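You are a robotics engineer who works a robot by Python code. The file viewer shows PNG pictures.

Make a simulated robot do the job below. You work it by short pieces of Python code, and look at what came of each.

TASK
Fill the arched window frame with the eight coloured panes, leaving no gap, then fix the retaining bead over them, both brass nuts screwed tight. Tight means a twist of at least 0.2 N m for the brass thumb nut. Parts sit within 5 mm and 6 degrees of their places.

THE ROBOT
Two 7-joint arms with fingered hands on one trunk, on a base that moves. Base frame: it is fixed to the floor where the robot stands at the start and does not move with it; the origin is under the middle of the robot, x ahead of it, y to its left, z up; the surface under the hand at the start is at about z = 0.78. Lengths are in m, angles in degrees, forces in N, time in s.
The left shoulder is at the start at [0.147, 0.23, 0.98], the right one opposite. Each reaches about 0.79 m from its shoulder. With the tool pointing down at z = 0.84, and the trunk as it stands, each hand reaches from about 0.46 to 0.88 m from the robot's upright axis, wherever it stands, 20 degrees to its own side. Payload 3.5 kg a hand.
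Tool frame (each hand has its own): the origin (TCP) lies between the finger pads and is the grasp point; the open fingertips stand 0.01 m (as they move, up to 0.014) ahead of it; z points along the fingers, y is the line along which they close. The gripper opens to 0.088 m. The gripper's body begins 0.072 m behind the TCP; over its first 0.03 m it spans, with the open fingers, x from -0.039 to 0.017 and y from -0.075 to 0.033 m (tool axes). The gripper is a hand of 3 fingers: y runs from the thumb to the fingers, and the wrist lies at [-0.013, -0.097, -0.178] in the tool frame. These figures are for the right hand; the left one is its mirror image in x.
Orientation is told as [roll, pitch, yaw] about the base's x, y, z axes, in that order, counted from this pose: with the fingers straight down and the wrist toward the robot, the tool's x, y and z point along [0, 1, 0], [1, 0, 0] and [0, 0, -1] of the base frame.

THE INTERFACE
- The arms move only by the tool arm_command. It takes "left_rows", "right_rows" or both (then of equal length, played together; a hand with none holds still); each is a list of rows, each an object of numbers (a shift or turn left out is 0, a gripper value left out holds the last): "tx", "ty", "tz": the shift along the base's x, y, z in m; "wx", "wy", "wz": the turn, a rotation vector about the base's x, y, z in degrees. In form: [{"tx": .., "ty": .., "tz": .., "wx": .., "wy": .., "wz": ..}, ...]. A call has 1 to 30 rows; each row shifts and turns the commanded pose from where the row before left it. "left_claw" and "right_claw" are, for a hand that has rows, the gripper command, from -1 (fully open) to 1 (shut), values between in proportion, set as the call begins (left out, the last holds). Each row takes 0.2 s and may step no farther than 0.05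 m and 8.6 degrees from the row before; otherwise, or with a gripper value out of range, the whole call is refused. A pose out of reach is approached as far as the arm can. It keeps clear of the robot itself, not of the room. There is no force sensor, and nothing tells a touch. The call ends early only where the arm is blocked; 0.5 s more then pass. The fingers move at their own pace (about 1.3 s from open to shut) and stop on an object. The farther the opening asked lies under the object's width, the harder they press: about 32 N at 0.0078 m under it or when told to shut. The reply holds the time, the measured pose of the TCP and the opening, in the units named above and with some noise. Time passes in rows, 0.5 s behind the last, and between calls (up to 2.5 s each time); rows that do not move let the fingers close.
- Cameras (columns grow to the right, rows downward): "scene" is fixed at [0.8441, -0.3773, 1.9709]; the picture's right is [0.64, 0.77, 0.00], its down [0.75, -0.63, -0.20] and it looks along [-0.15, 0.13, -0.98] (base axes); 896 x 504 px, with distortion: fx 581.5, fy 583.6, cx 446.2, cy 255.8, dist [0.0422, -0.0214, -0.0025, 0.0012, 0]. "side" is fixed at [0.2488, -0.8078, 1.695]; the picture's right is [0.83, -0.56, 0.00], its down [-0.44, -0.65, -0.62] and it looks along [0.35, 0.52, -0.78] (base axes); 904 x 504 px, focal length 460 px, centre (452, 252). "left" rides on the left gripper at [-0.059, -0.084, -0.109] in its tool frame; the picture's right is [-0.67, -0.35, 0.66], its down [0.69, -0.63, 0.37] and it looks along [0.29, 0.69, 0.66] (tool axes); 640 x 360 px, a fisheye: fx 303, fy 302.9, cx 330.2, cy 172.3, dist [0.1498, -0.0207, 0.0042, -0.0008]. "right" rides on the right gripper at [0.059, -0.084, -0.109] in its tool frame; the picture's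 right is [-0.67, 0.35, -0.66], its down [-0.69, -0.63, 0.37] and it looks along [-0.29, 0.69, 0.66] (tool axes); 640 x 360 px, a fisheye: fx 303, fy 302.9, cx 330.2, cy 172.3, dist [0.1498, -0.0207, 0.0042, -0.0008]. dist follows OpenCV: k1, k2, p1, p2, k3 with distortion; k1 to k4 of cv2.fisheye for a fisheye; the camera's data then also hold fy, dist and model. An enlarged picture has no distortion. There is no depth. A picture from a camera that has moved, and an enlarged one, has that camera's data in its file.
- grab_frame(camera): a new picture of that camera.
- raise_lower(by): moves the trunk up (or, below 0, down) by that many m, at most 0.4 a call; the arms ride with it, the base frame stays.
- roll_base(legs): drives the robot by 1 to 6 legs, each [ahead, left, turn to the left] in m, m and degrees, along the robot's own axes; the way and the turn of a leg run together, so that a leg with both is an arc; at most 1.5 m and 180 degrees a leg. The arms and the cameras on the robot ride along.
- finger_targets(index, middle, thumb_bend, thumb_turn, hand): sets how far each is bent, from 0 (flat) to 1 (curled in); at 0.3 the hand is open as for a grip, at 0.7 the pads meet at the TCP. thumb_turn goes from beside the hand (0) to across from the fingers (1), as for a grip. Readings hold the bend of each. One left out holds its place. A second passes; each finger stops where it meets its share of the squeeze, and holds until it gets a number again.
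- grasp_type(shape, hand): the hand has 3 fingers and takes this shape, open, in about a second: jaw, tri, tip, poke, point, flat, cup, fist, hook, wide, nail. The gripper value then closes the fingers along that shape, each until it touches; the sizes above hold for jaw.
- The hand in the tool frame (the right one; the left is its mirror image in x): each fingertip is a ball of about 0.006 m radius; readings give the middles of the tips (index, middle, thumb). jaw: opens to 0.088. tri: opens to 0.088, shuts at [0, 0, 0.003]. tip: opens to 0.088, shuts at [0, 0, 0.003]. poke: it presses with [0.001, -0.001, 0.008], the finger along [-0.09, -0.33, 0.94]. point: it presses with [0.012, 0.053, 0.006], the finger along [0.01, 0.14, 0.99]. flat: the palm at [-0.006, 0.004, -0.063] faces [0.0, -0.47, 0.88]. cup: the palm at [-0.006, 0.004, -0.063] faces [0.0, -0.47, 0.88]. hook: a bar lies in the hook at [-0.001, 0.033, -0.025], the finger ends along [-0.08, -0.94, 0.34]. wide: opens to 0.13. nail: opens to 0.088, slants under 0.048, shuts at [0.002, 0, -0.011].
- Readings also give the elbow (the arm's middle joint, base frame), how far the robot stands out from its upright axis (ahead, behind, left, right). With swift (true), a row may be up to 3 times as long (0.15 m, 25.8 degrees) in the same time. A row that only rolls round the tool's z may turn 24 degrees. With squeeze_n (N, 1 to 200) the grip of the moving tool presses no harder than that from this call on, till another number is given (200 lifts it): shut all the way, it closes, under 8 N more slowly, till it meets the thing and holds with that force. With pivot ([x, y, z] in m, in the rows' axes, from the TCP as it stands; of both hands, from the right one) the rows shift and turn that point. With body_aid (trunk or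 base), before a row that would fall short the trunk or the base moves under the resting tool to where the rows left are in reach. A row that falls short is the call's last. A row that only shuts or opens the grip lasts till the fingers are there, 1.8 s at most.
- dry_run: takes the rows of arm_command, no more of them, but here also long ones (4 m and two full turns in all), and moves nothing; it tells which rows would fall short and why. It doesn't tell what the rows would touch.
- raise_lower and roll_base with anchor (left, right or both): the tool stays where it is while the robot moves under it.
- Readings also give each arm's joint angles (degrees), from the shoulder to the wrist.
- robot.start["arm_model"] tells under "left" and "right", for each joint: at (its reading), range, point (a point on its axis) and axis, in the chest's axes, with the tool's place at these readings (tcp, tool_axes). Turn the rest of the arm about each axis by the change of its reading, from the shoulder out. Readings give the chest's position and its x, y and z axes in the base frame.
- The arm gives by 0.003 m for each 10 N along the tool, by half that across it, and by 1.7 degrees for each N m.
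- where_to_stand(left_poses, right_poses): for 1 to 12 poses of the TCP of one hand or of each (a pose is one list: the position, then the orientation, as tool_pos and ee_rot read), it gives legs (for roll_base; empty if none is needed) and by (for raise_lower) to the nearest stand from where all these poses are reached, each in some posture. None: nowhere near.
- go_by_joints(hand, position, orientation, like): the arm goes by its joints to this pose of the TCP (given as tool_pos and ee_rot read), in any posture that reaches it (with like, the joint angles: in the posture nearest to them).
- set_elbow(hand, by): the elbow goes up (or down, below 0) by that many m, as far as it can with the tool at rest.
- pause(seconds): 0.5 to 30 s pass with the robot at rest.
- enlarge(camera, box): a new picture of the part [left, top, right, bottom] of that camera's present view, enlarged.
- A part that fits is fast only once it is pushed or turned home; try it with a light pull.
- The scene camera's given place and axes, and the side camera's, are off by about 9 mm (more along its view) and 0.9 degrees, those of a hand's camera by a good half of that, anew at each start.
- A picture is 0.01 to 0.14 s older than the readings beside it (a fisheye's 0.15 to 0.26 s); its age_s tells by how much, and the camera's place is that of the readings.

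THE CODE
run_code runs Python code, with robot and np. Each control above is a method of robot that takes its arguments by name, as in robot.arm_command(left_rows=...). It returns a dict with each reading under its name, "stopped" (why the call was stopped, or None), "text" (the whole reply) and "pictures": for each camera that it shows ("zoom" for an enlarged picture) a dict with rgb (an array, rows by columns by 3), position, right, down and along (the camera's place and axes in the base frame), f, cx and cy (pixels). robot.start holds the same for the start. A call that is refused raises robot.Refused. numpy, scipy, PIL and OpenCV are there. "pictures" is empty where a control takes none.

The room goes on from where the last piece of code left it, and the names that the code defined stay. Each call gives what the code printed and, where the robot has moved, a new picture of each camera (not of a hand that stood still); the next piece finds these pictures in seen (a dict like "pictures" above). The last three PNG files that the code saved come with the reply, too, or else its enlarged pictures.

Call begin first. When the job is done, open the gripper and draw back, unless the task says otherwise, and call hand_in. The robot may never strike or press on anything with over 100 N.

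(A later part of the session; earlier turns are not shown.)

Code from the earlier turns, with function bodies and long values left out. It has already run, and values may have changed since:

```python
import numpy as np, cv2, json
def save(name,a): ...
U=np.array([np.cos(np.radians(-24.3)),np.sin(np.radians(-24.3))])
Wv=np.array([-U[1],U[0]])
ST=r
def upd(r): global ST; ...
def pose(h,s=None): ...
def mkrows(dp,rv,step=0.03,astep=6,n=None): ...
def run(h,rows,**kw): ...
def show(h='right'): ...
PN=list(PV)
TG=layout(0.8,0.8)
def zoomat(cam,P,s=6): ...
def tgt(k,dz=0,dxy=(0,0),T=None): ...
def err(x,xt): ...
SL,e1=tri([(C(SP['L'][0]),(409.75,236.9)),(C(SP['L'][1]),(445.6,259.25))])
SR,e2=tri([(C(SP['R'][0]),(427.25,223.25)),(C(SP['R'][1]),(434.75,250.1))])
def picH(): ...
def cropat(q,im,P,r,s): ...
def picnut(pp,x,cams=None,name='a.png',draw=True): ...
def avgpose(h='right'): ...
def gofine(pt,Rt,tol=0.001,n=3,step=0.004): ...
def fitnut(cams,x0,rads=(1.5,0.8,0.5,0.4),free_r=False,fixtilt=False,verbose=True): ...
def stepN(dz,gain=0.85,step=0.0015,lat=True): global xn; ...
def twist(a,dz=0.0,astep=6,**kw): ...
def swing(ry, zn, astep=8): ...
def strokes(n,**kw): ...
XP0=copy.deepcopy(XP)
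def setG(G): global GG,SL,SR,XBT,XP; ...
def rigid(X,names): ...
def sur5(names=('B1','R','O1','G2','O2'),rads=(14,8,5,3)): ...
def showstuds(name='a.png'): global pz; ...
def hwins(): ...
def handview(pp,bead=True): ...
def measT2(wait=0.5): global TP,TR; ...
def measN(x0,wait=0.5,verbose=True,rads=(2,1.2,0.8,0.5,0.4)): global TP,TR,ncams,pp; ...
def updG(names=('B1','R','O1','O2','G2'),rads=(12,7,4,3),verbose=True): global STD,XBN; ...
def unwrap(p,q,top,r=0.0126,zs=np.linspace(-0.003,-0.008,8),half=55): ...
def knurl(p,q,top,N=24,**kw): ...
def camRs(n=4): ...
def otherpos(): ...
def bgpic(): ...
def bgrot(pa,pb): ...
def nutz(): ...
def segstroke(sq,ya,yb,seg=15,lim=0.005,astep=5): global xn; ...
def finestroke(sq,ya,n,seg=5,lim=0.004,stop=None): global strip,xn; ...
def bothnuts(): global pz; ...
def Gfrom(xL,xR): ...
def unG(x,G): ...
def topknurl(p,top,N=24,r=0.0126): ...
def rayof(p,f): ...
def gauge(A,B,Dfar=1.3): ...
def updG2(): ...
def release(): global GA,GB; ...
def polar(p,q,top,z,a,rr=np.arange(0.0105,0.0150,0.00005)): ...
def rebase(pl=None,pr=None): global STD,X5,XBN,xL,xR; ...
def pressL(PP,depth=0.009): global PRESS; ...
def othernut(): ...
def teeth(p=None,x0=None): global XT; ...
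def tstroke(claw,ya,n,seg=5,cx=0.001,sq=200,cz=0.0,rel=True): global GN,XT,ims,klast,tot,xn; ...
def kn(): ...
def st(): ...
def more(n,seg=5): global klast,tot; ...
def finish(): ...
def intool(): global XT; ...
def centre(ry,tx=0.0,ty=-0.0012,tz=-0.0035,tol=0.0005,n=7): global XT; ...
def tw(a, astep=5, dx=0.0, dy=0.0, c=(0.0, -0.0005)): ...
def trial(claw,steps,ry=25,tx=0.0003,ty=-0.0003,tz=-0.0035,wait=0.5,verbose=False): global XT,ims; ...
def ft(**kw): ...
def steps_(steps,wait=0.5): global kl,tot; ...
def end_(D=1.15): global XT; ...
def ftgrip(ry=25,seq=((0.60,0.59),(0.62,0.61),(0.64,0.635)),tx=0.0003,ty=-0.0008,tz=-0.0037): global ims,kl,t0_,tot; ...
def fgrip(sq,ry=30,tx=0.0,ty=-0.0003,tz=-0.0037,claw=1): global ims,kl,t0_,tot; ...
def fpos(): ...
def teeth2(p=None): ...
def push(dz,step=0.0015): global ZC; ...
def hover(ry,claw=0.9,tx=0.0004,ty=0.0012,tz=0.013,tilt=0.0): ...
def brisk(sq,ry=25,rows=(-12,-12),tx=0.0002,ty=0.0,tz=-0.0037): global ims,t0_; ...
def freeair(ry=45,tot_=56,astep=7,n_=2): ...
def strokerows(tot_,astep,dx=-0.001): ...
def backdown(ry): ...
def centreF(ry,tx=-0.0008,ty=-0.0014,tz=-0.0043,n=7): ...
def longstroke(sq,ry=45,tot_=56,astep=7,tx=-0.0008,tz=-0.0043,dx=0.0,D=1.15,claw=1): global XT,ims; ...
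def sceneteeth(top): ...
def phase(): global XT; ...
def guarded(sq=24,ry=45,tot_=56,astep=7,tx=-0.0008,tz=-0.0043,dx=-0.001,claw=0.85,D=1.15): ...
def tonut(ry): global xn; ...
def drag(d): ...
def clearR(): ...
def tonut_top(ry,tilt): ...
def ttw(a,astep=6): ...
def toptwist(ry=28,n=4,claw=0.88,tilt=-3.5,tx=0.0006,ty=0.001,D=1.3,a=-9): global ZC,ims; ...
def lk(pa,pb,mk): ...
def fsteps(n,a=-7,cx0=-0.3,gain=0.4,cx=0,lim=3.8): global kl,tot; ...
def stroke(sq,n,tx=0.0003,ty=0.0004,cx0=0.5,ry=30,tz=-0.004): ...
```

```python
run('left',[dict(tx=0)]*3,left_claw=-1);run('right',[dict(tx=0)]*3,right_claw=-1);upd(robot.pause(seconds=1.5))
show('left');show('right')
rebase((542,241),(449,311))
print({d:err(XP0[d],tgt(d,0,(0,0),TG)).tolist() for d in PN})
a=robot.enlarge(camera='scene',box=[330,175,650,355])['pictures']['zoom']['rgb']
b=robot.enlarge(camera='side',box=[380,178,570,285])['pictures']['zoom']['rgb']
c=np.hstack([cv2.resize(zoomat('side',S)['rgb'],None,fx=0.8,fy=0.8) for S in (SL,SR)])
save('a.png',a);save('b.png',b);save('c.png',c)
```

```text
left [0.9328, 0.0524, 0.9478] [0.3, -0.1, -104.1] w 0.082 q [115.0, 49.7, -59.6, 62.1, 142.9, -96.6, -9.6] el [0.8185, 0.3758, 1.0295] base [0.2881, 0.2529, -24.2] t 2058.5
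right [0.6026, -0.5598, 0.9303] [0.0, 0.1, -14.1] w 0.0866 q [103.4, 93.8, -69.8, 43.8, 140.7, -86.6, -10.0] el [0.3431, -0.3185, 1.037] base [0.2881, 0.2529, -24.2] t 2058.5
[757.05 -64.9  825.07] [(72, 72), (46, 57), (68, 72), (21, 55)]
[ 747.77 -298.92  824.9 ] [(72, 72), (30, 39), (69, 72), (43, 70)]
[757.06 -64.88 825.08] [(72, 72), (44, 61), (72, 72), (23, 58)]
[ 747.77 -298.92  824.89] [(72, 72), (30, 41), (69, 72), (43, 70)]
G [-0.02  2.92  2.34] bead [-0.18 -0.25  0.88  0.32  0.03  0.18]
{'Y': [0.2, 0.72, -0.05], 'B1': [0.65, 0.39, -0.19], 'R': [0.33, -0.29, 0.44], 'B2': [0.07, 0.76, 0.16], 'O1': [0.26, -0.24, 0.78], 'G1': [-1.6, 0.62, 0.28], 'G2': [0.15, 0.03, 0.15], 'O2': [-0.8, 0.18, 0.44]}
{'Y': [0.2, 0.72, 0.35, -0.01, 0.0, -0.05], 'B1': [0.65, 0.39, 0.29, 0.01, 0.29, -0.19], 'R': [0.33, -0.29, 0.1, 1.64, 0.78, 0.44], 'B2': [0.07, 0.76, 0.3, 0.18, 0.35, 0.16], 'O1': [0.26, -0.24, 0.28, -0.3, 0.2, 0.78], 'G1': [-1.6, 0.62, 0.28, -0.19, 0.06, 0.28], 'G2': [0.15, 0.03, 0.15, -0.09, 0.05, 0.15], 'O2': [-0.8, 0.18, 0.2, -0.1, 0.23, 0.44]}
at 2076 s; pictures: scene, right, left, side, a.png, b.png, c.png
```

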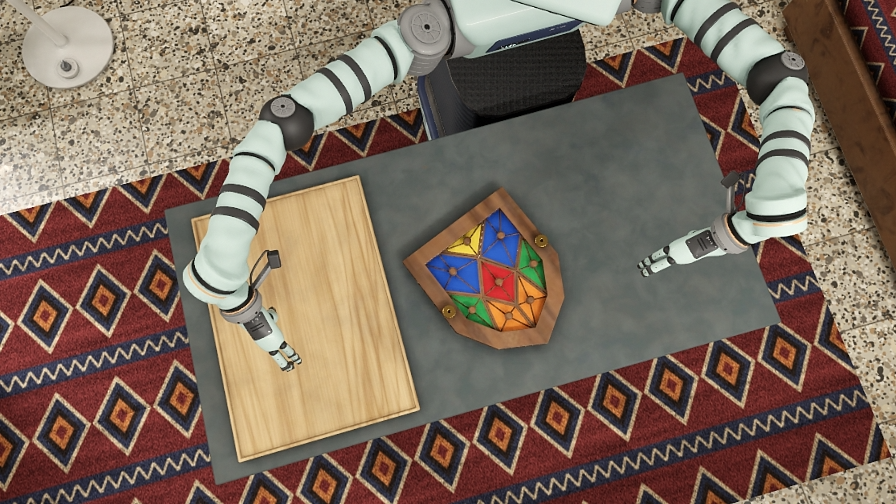

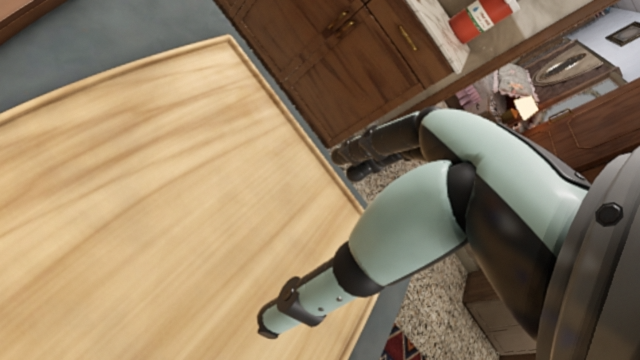

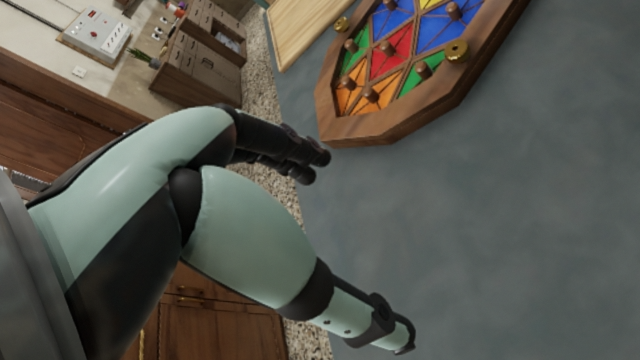

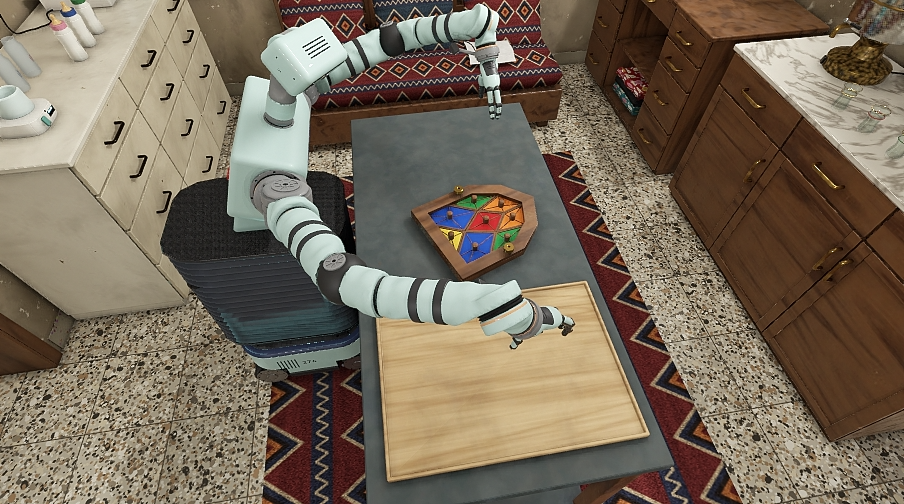

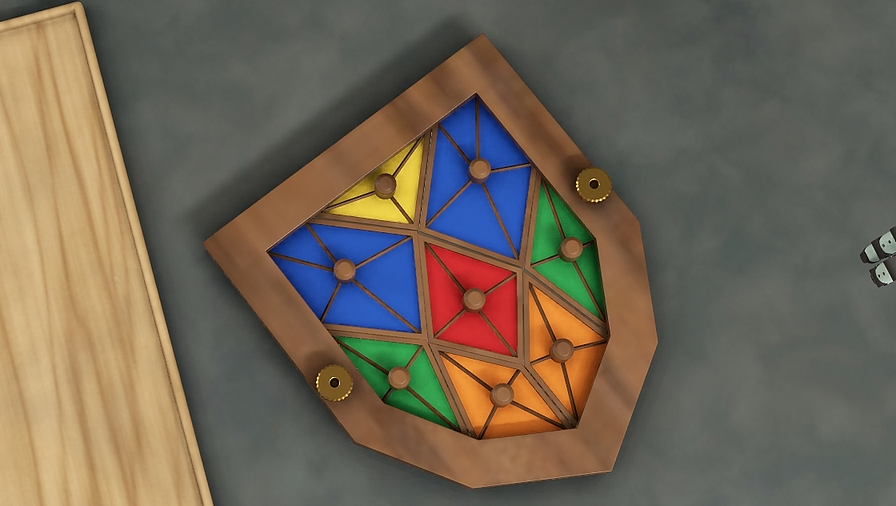

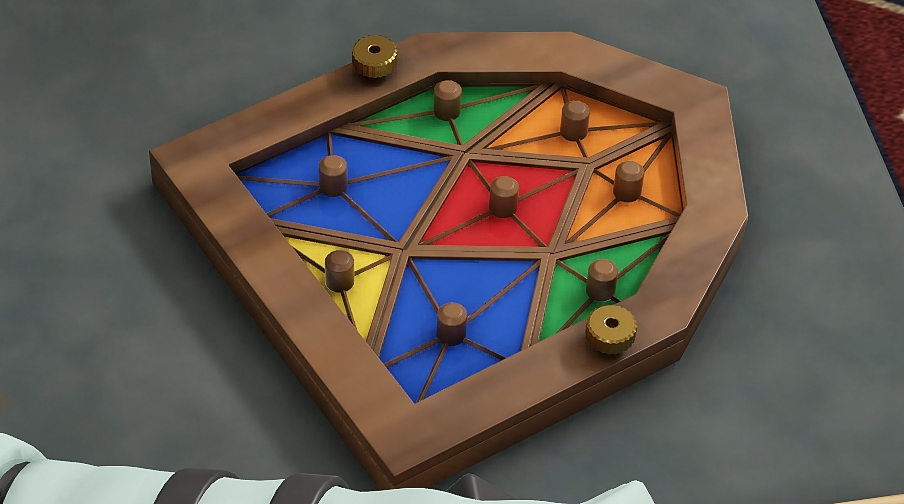

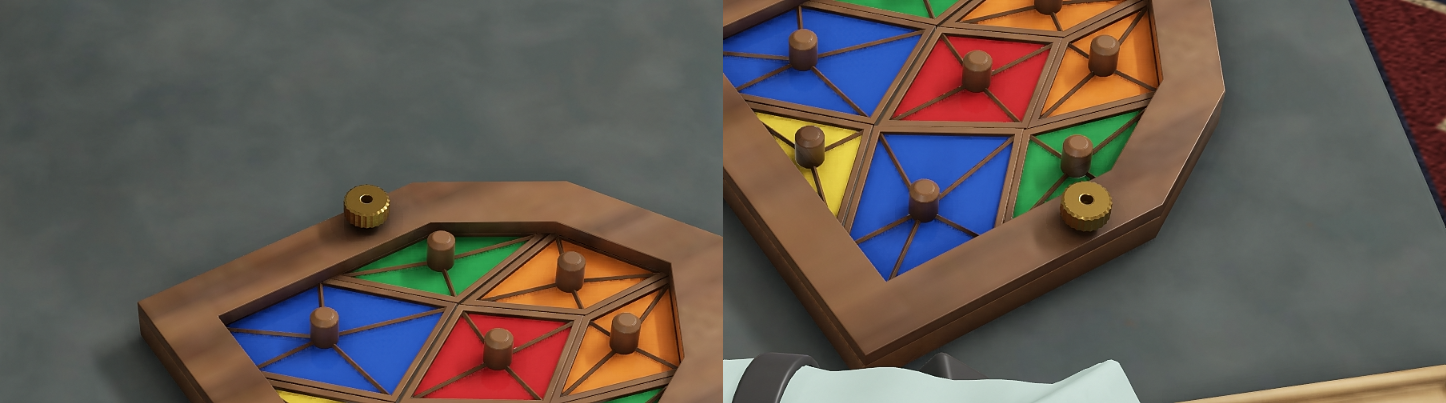

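```python
run('left',mkrows(np.r_[-0.06*U+0.03*Wv,0.05],[0,0,0],0.015));print(ST['stopped'])
run('right',mkrows([0,0,0.06],[0,0,0],0.015));print(ST['stopped'])
upd(robot.pause(seconds=2));show('left');show('right');print(othernut())
```

```text
None
None
left [0.8902, 0.1052, 0.999] [0.3, -0.1, -104.1] w 0.082 q [118.9, 62.2, -60.0, 78.3, 149.9, -98.2, -0.5] el [0.8092, 0.4331, 1.0546] base [0.2881, 0.2529, -24.2] t 2084.5
right [0.6034, -0.5629, 0.9913] [0.0, 0.1, -14.1] w 0.0865 q [118.6, 84.4, -67.7, 23.4, 135.6, -103.0, -9.1] el [0.3939, -0.3057, 1.0598] base [0.2881, 0.2529, -24.2] t 2084.5
[ 0.  -0.2]
at 2085 s; pictures: scene, right, left, side, 5944_zoom.png
```

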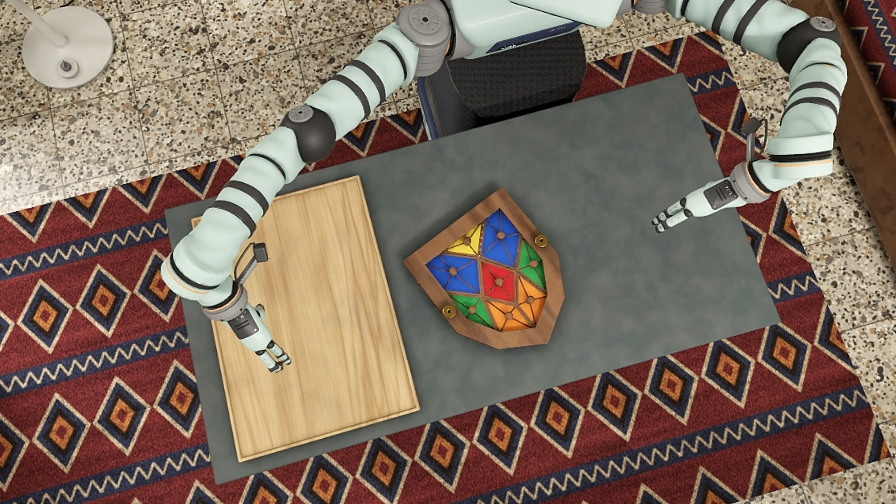

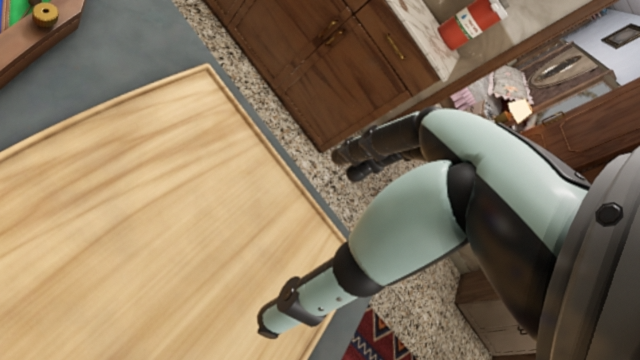

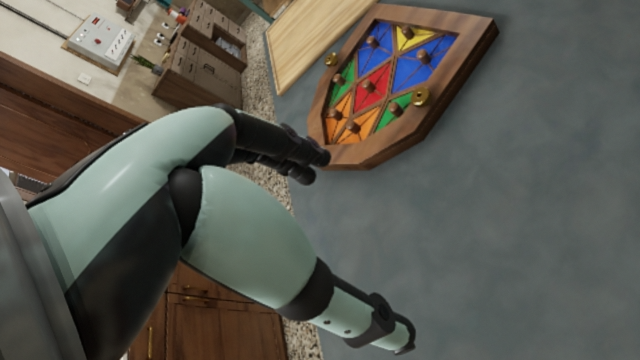

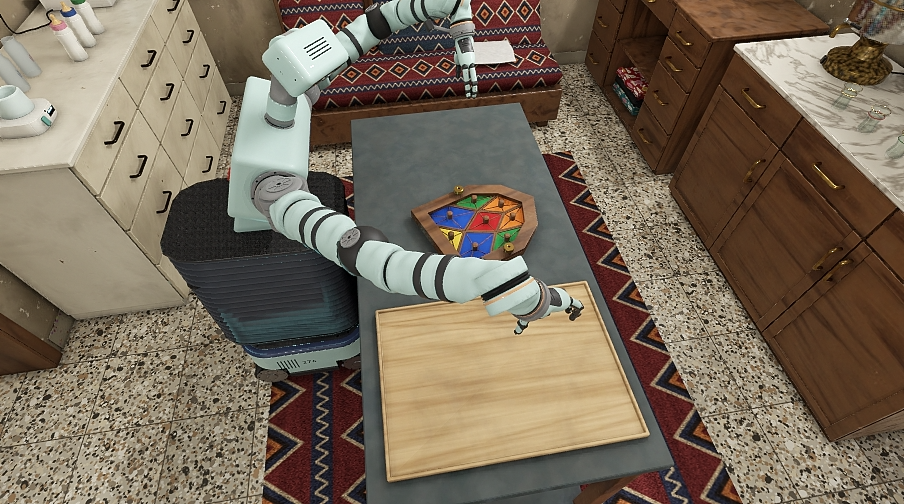

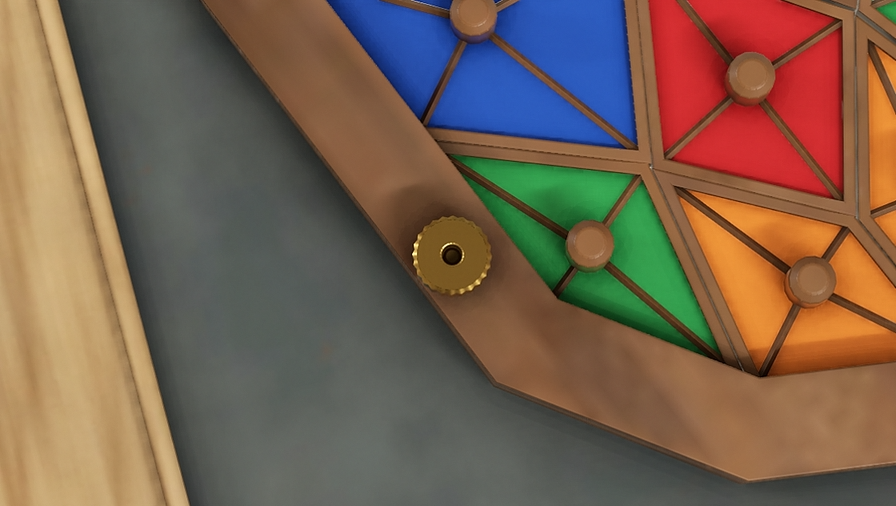

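Request:
hand_in()

```text
Handed in.
```

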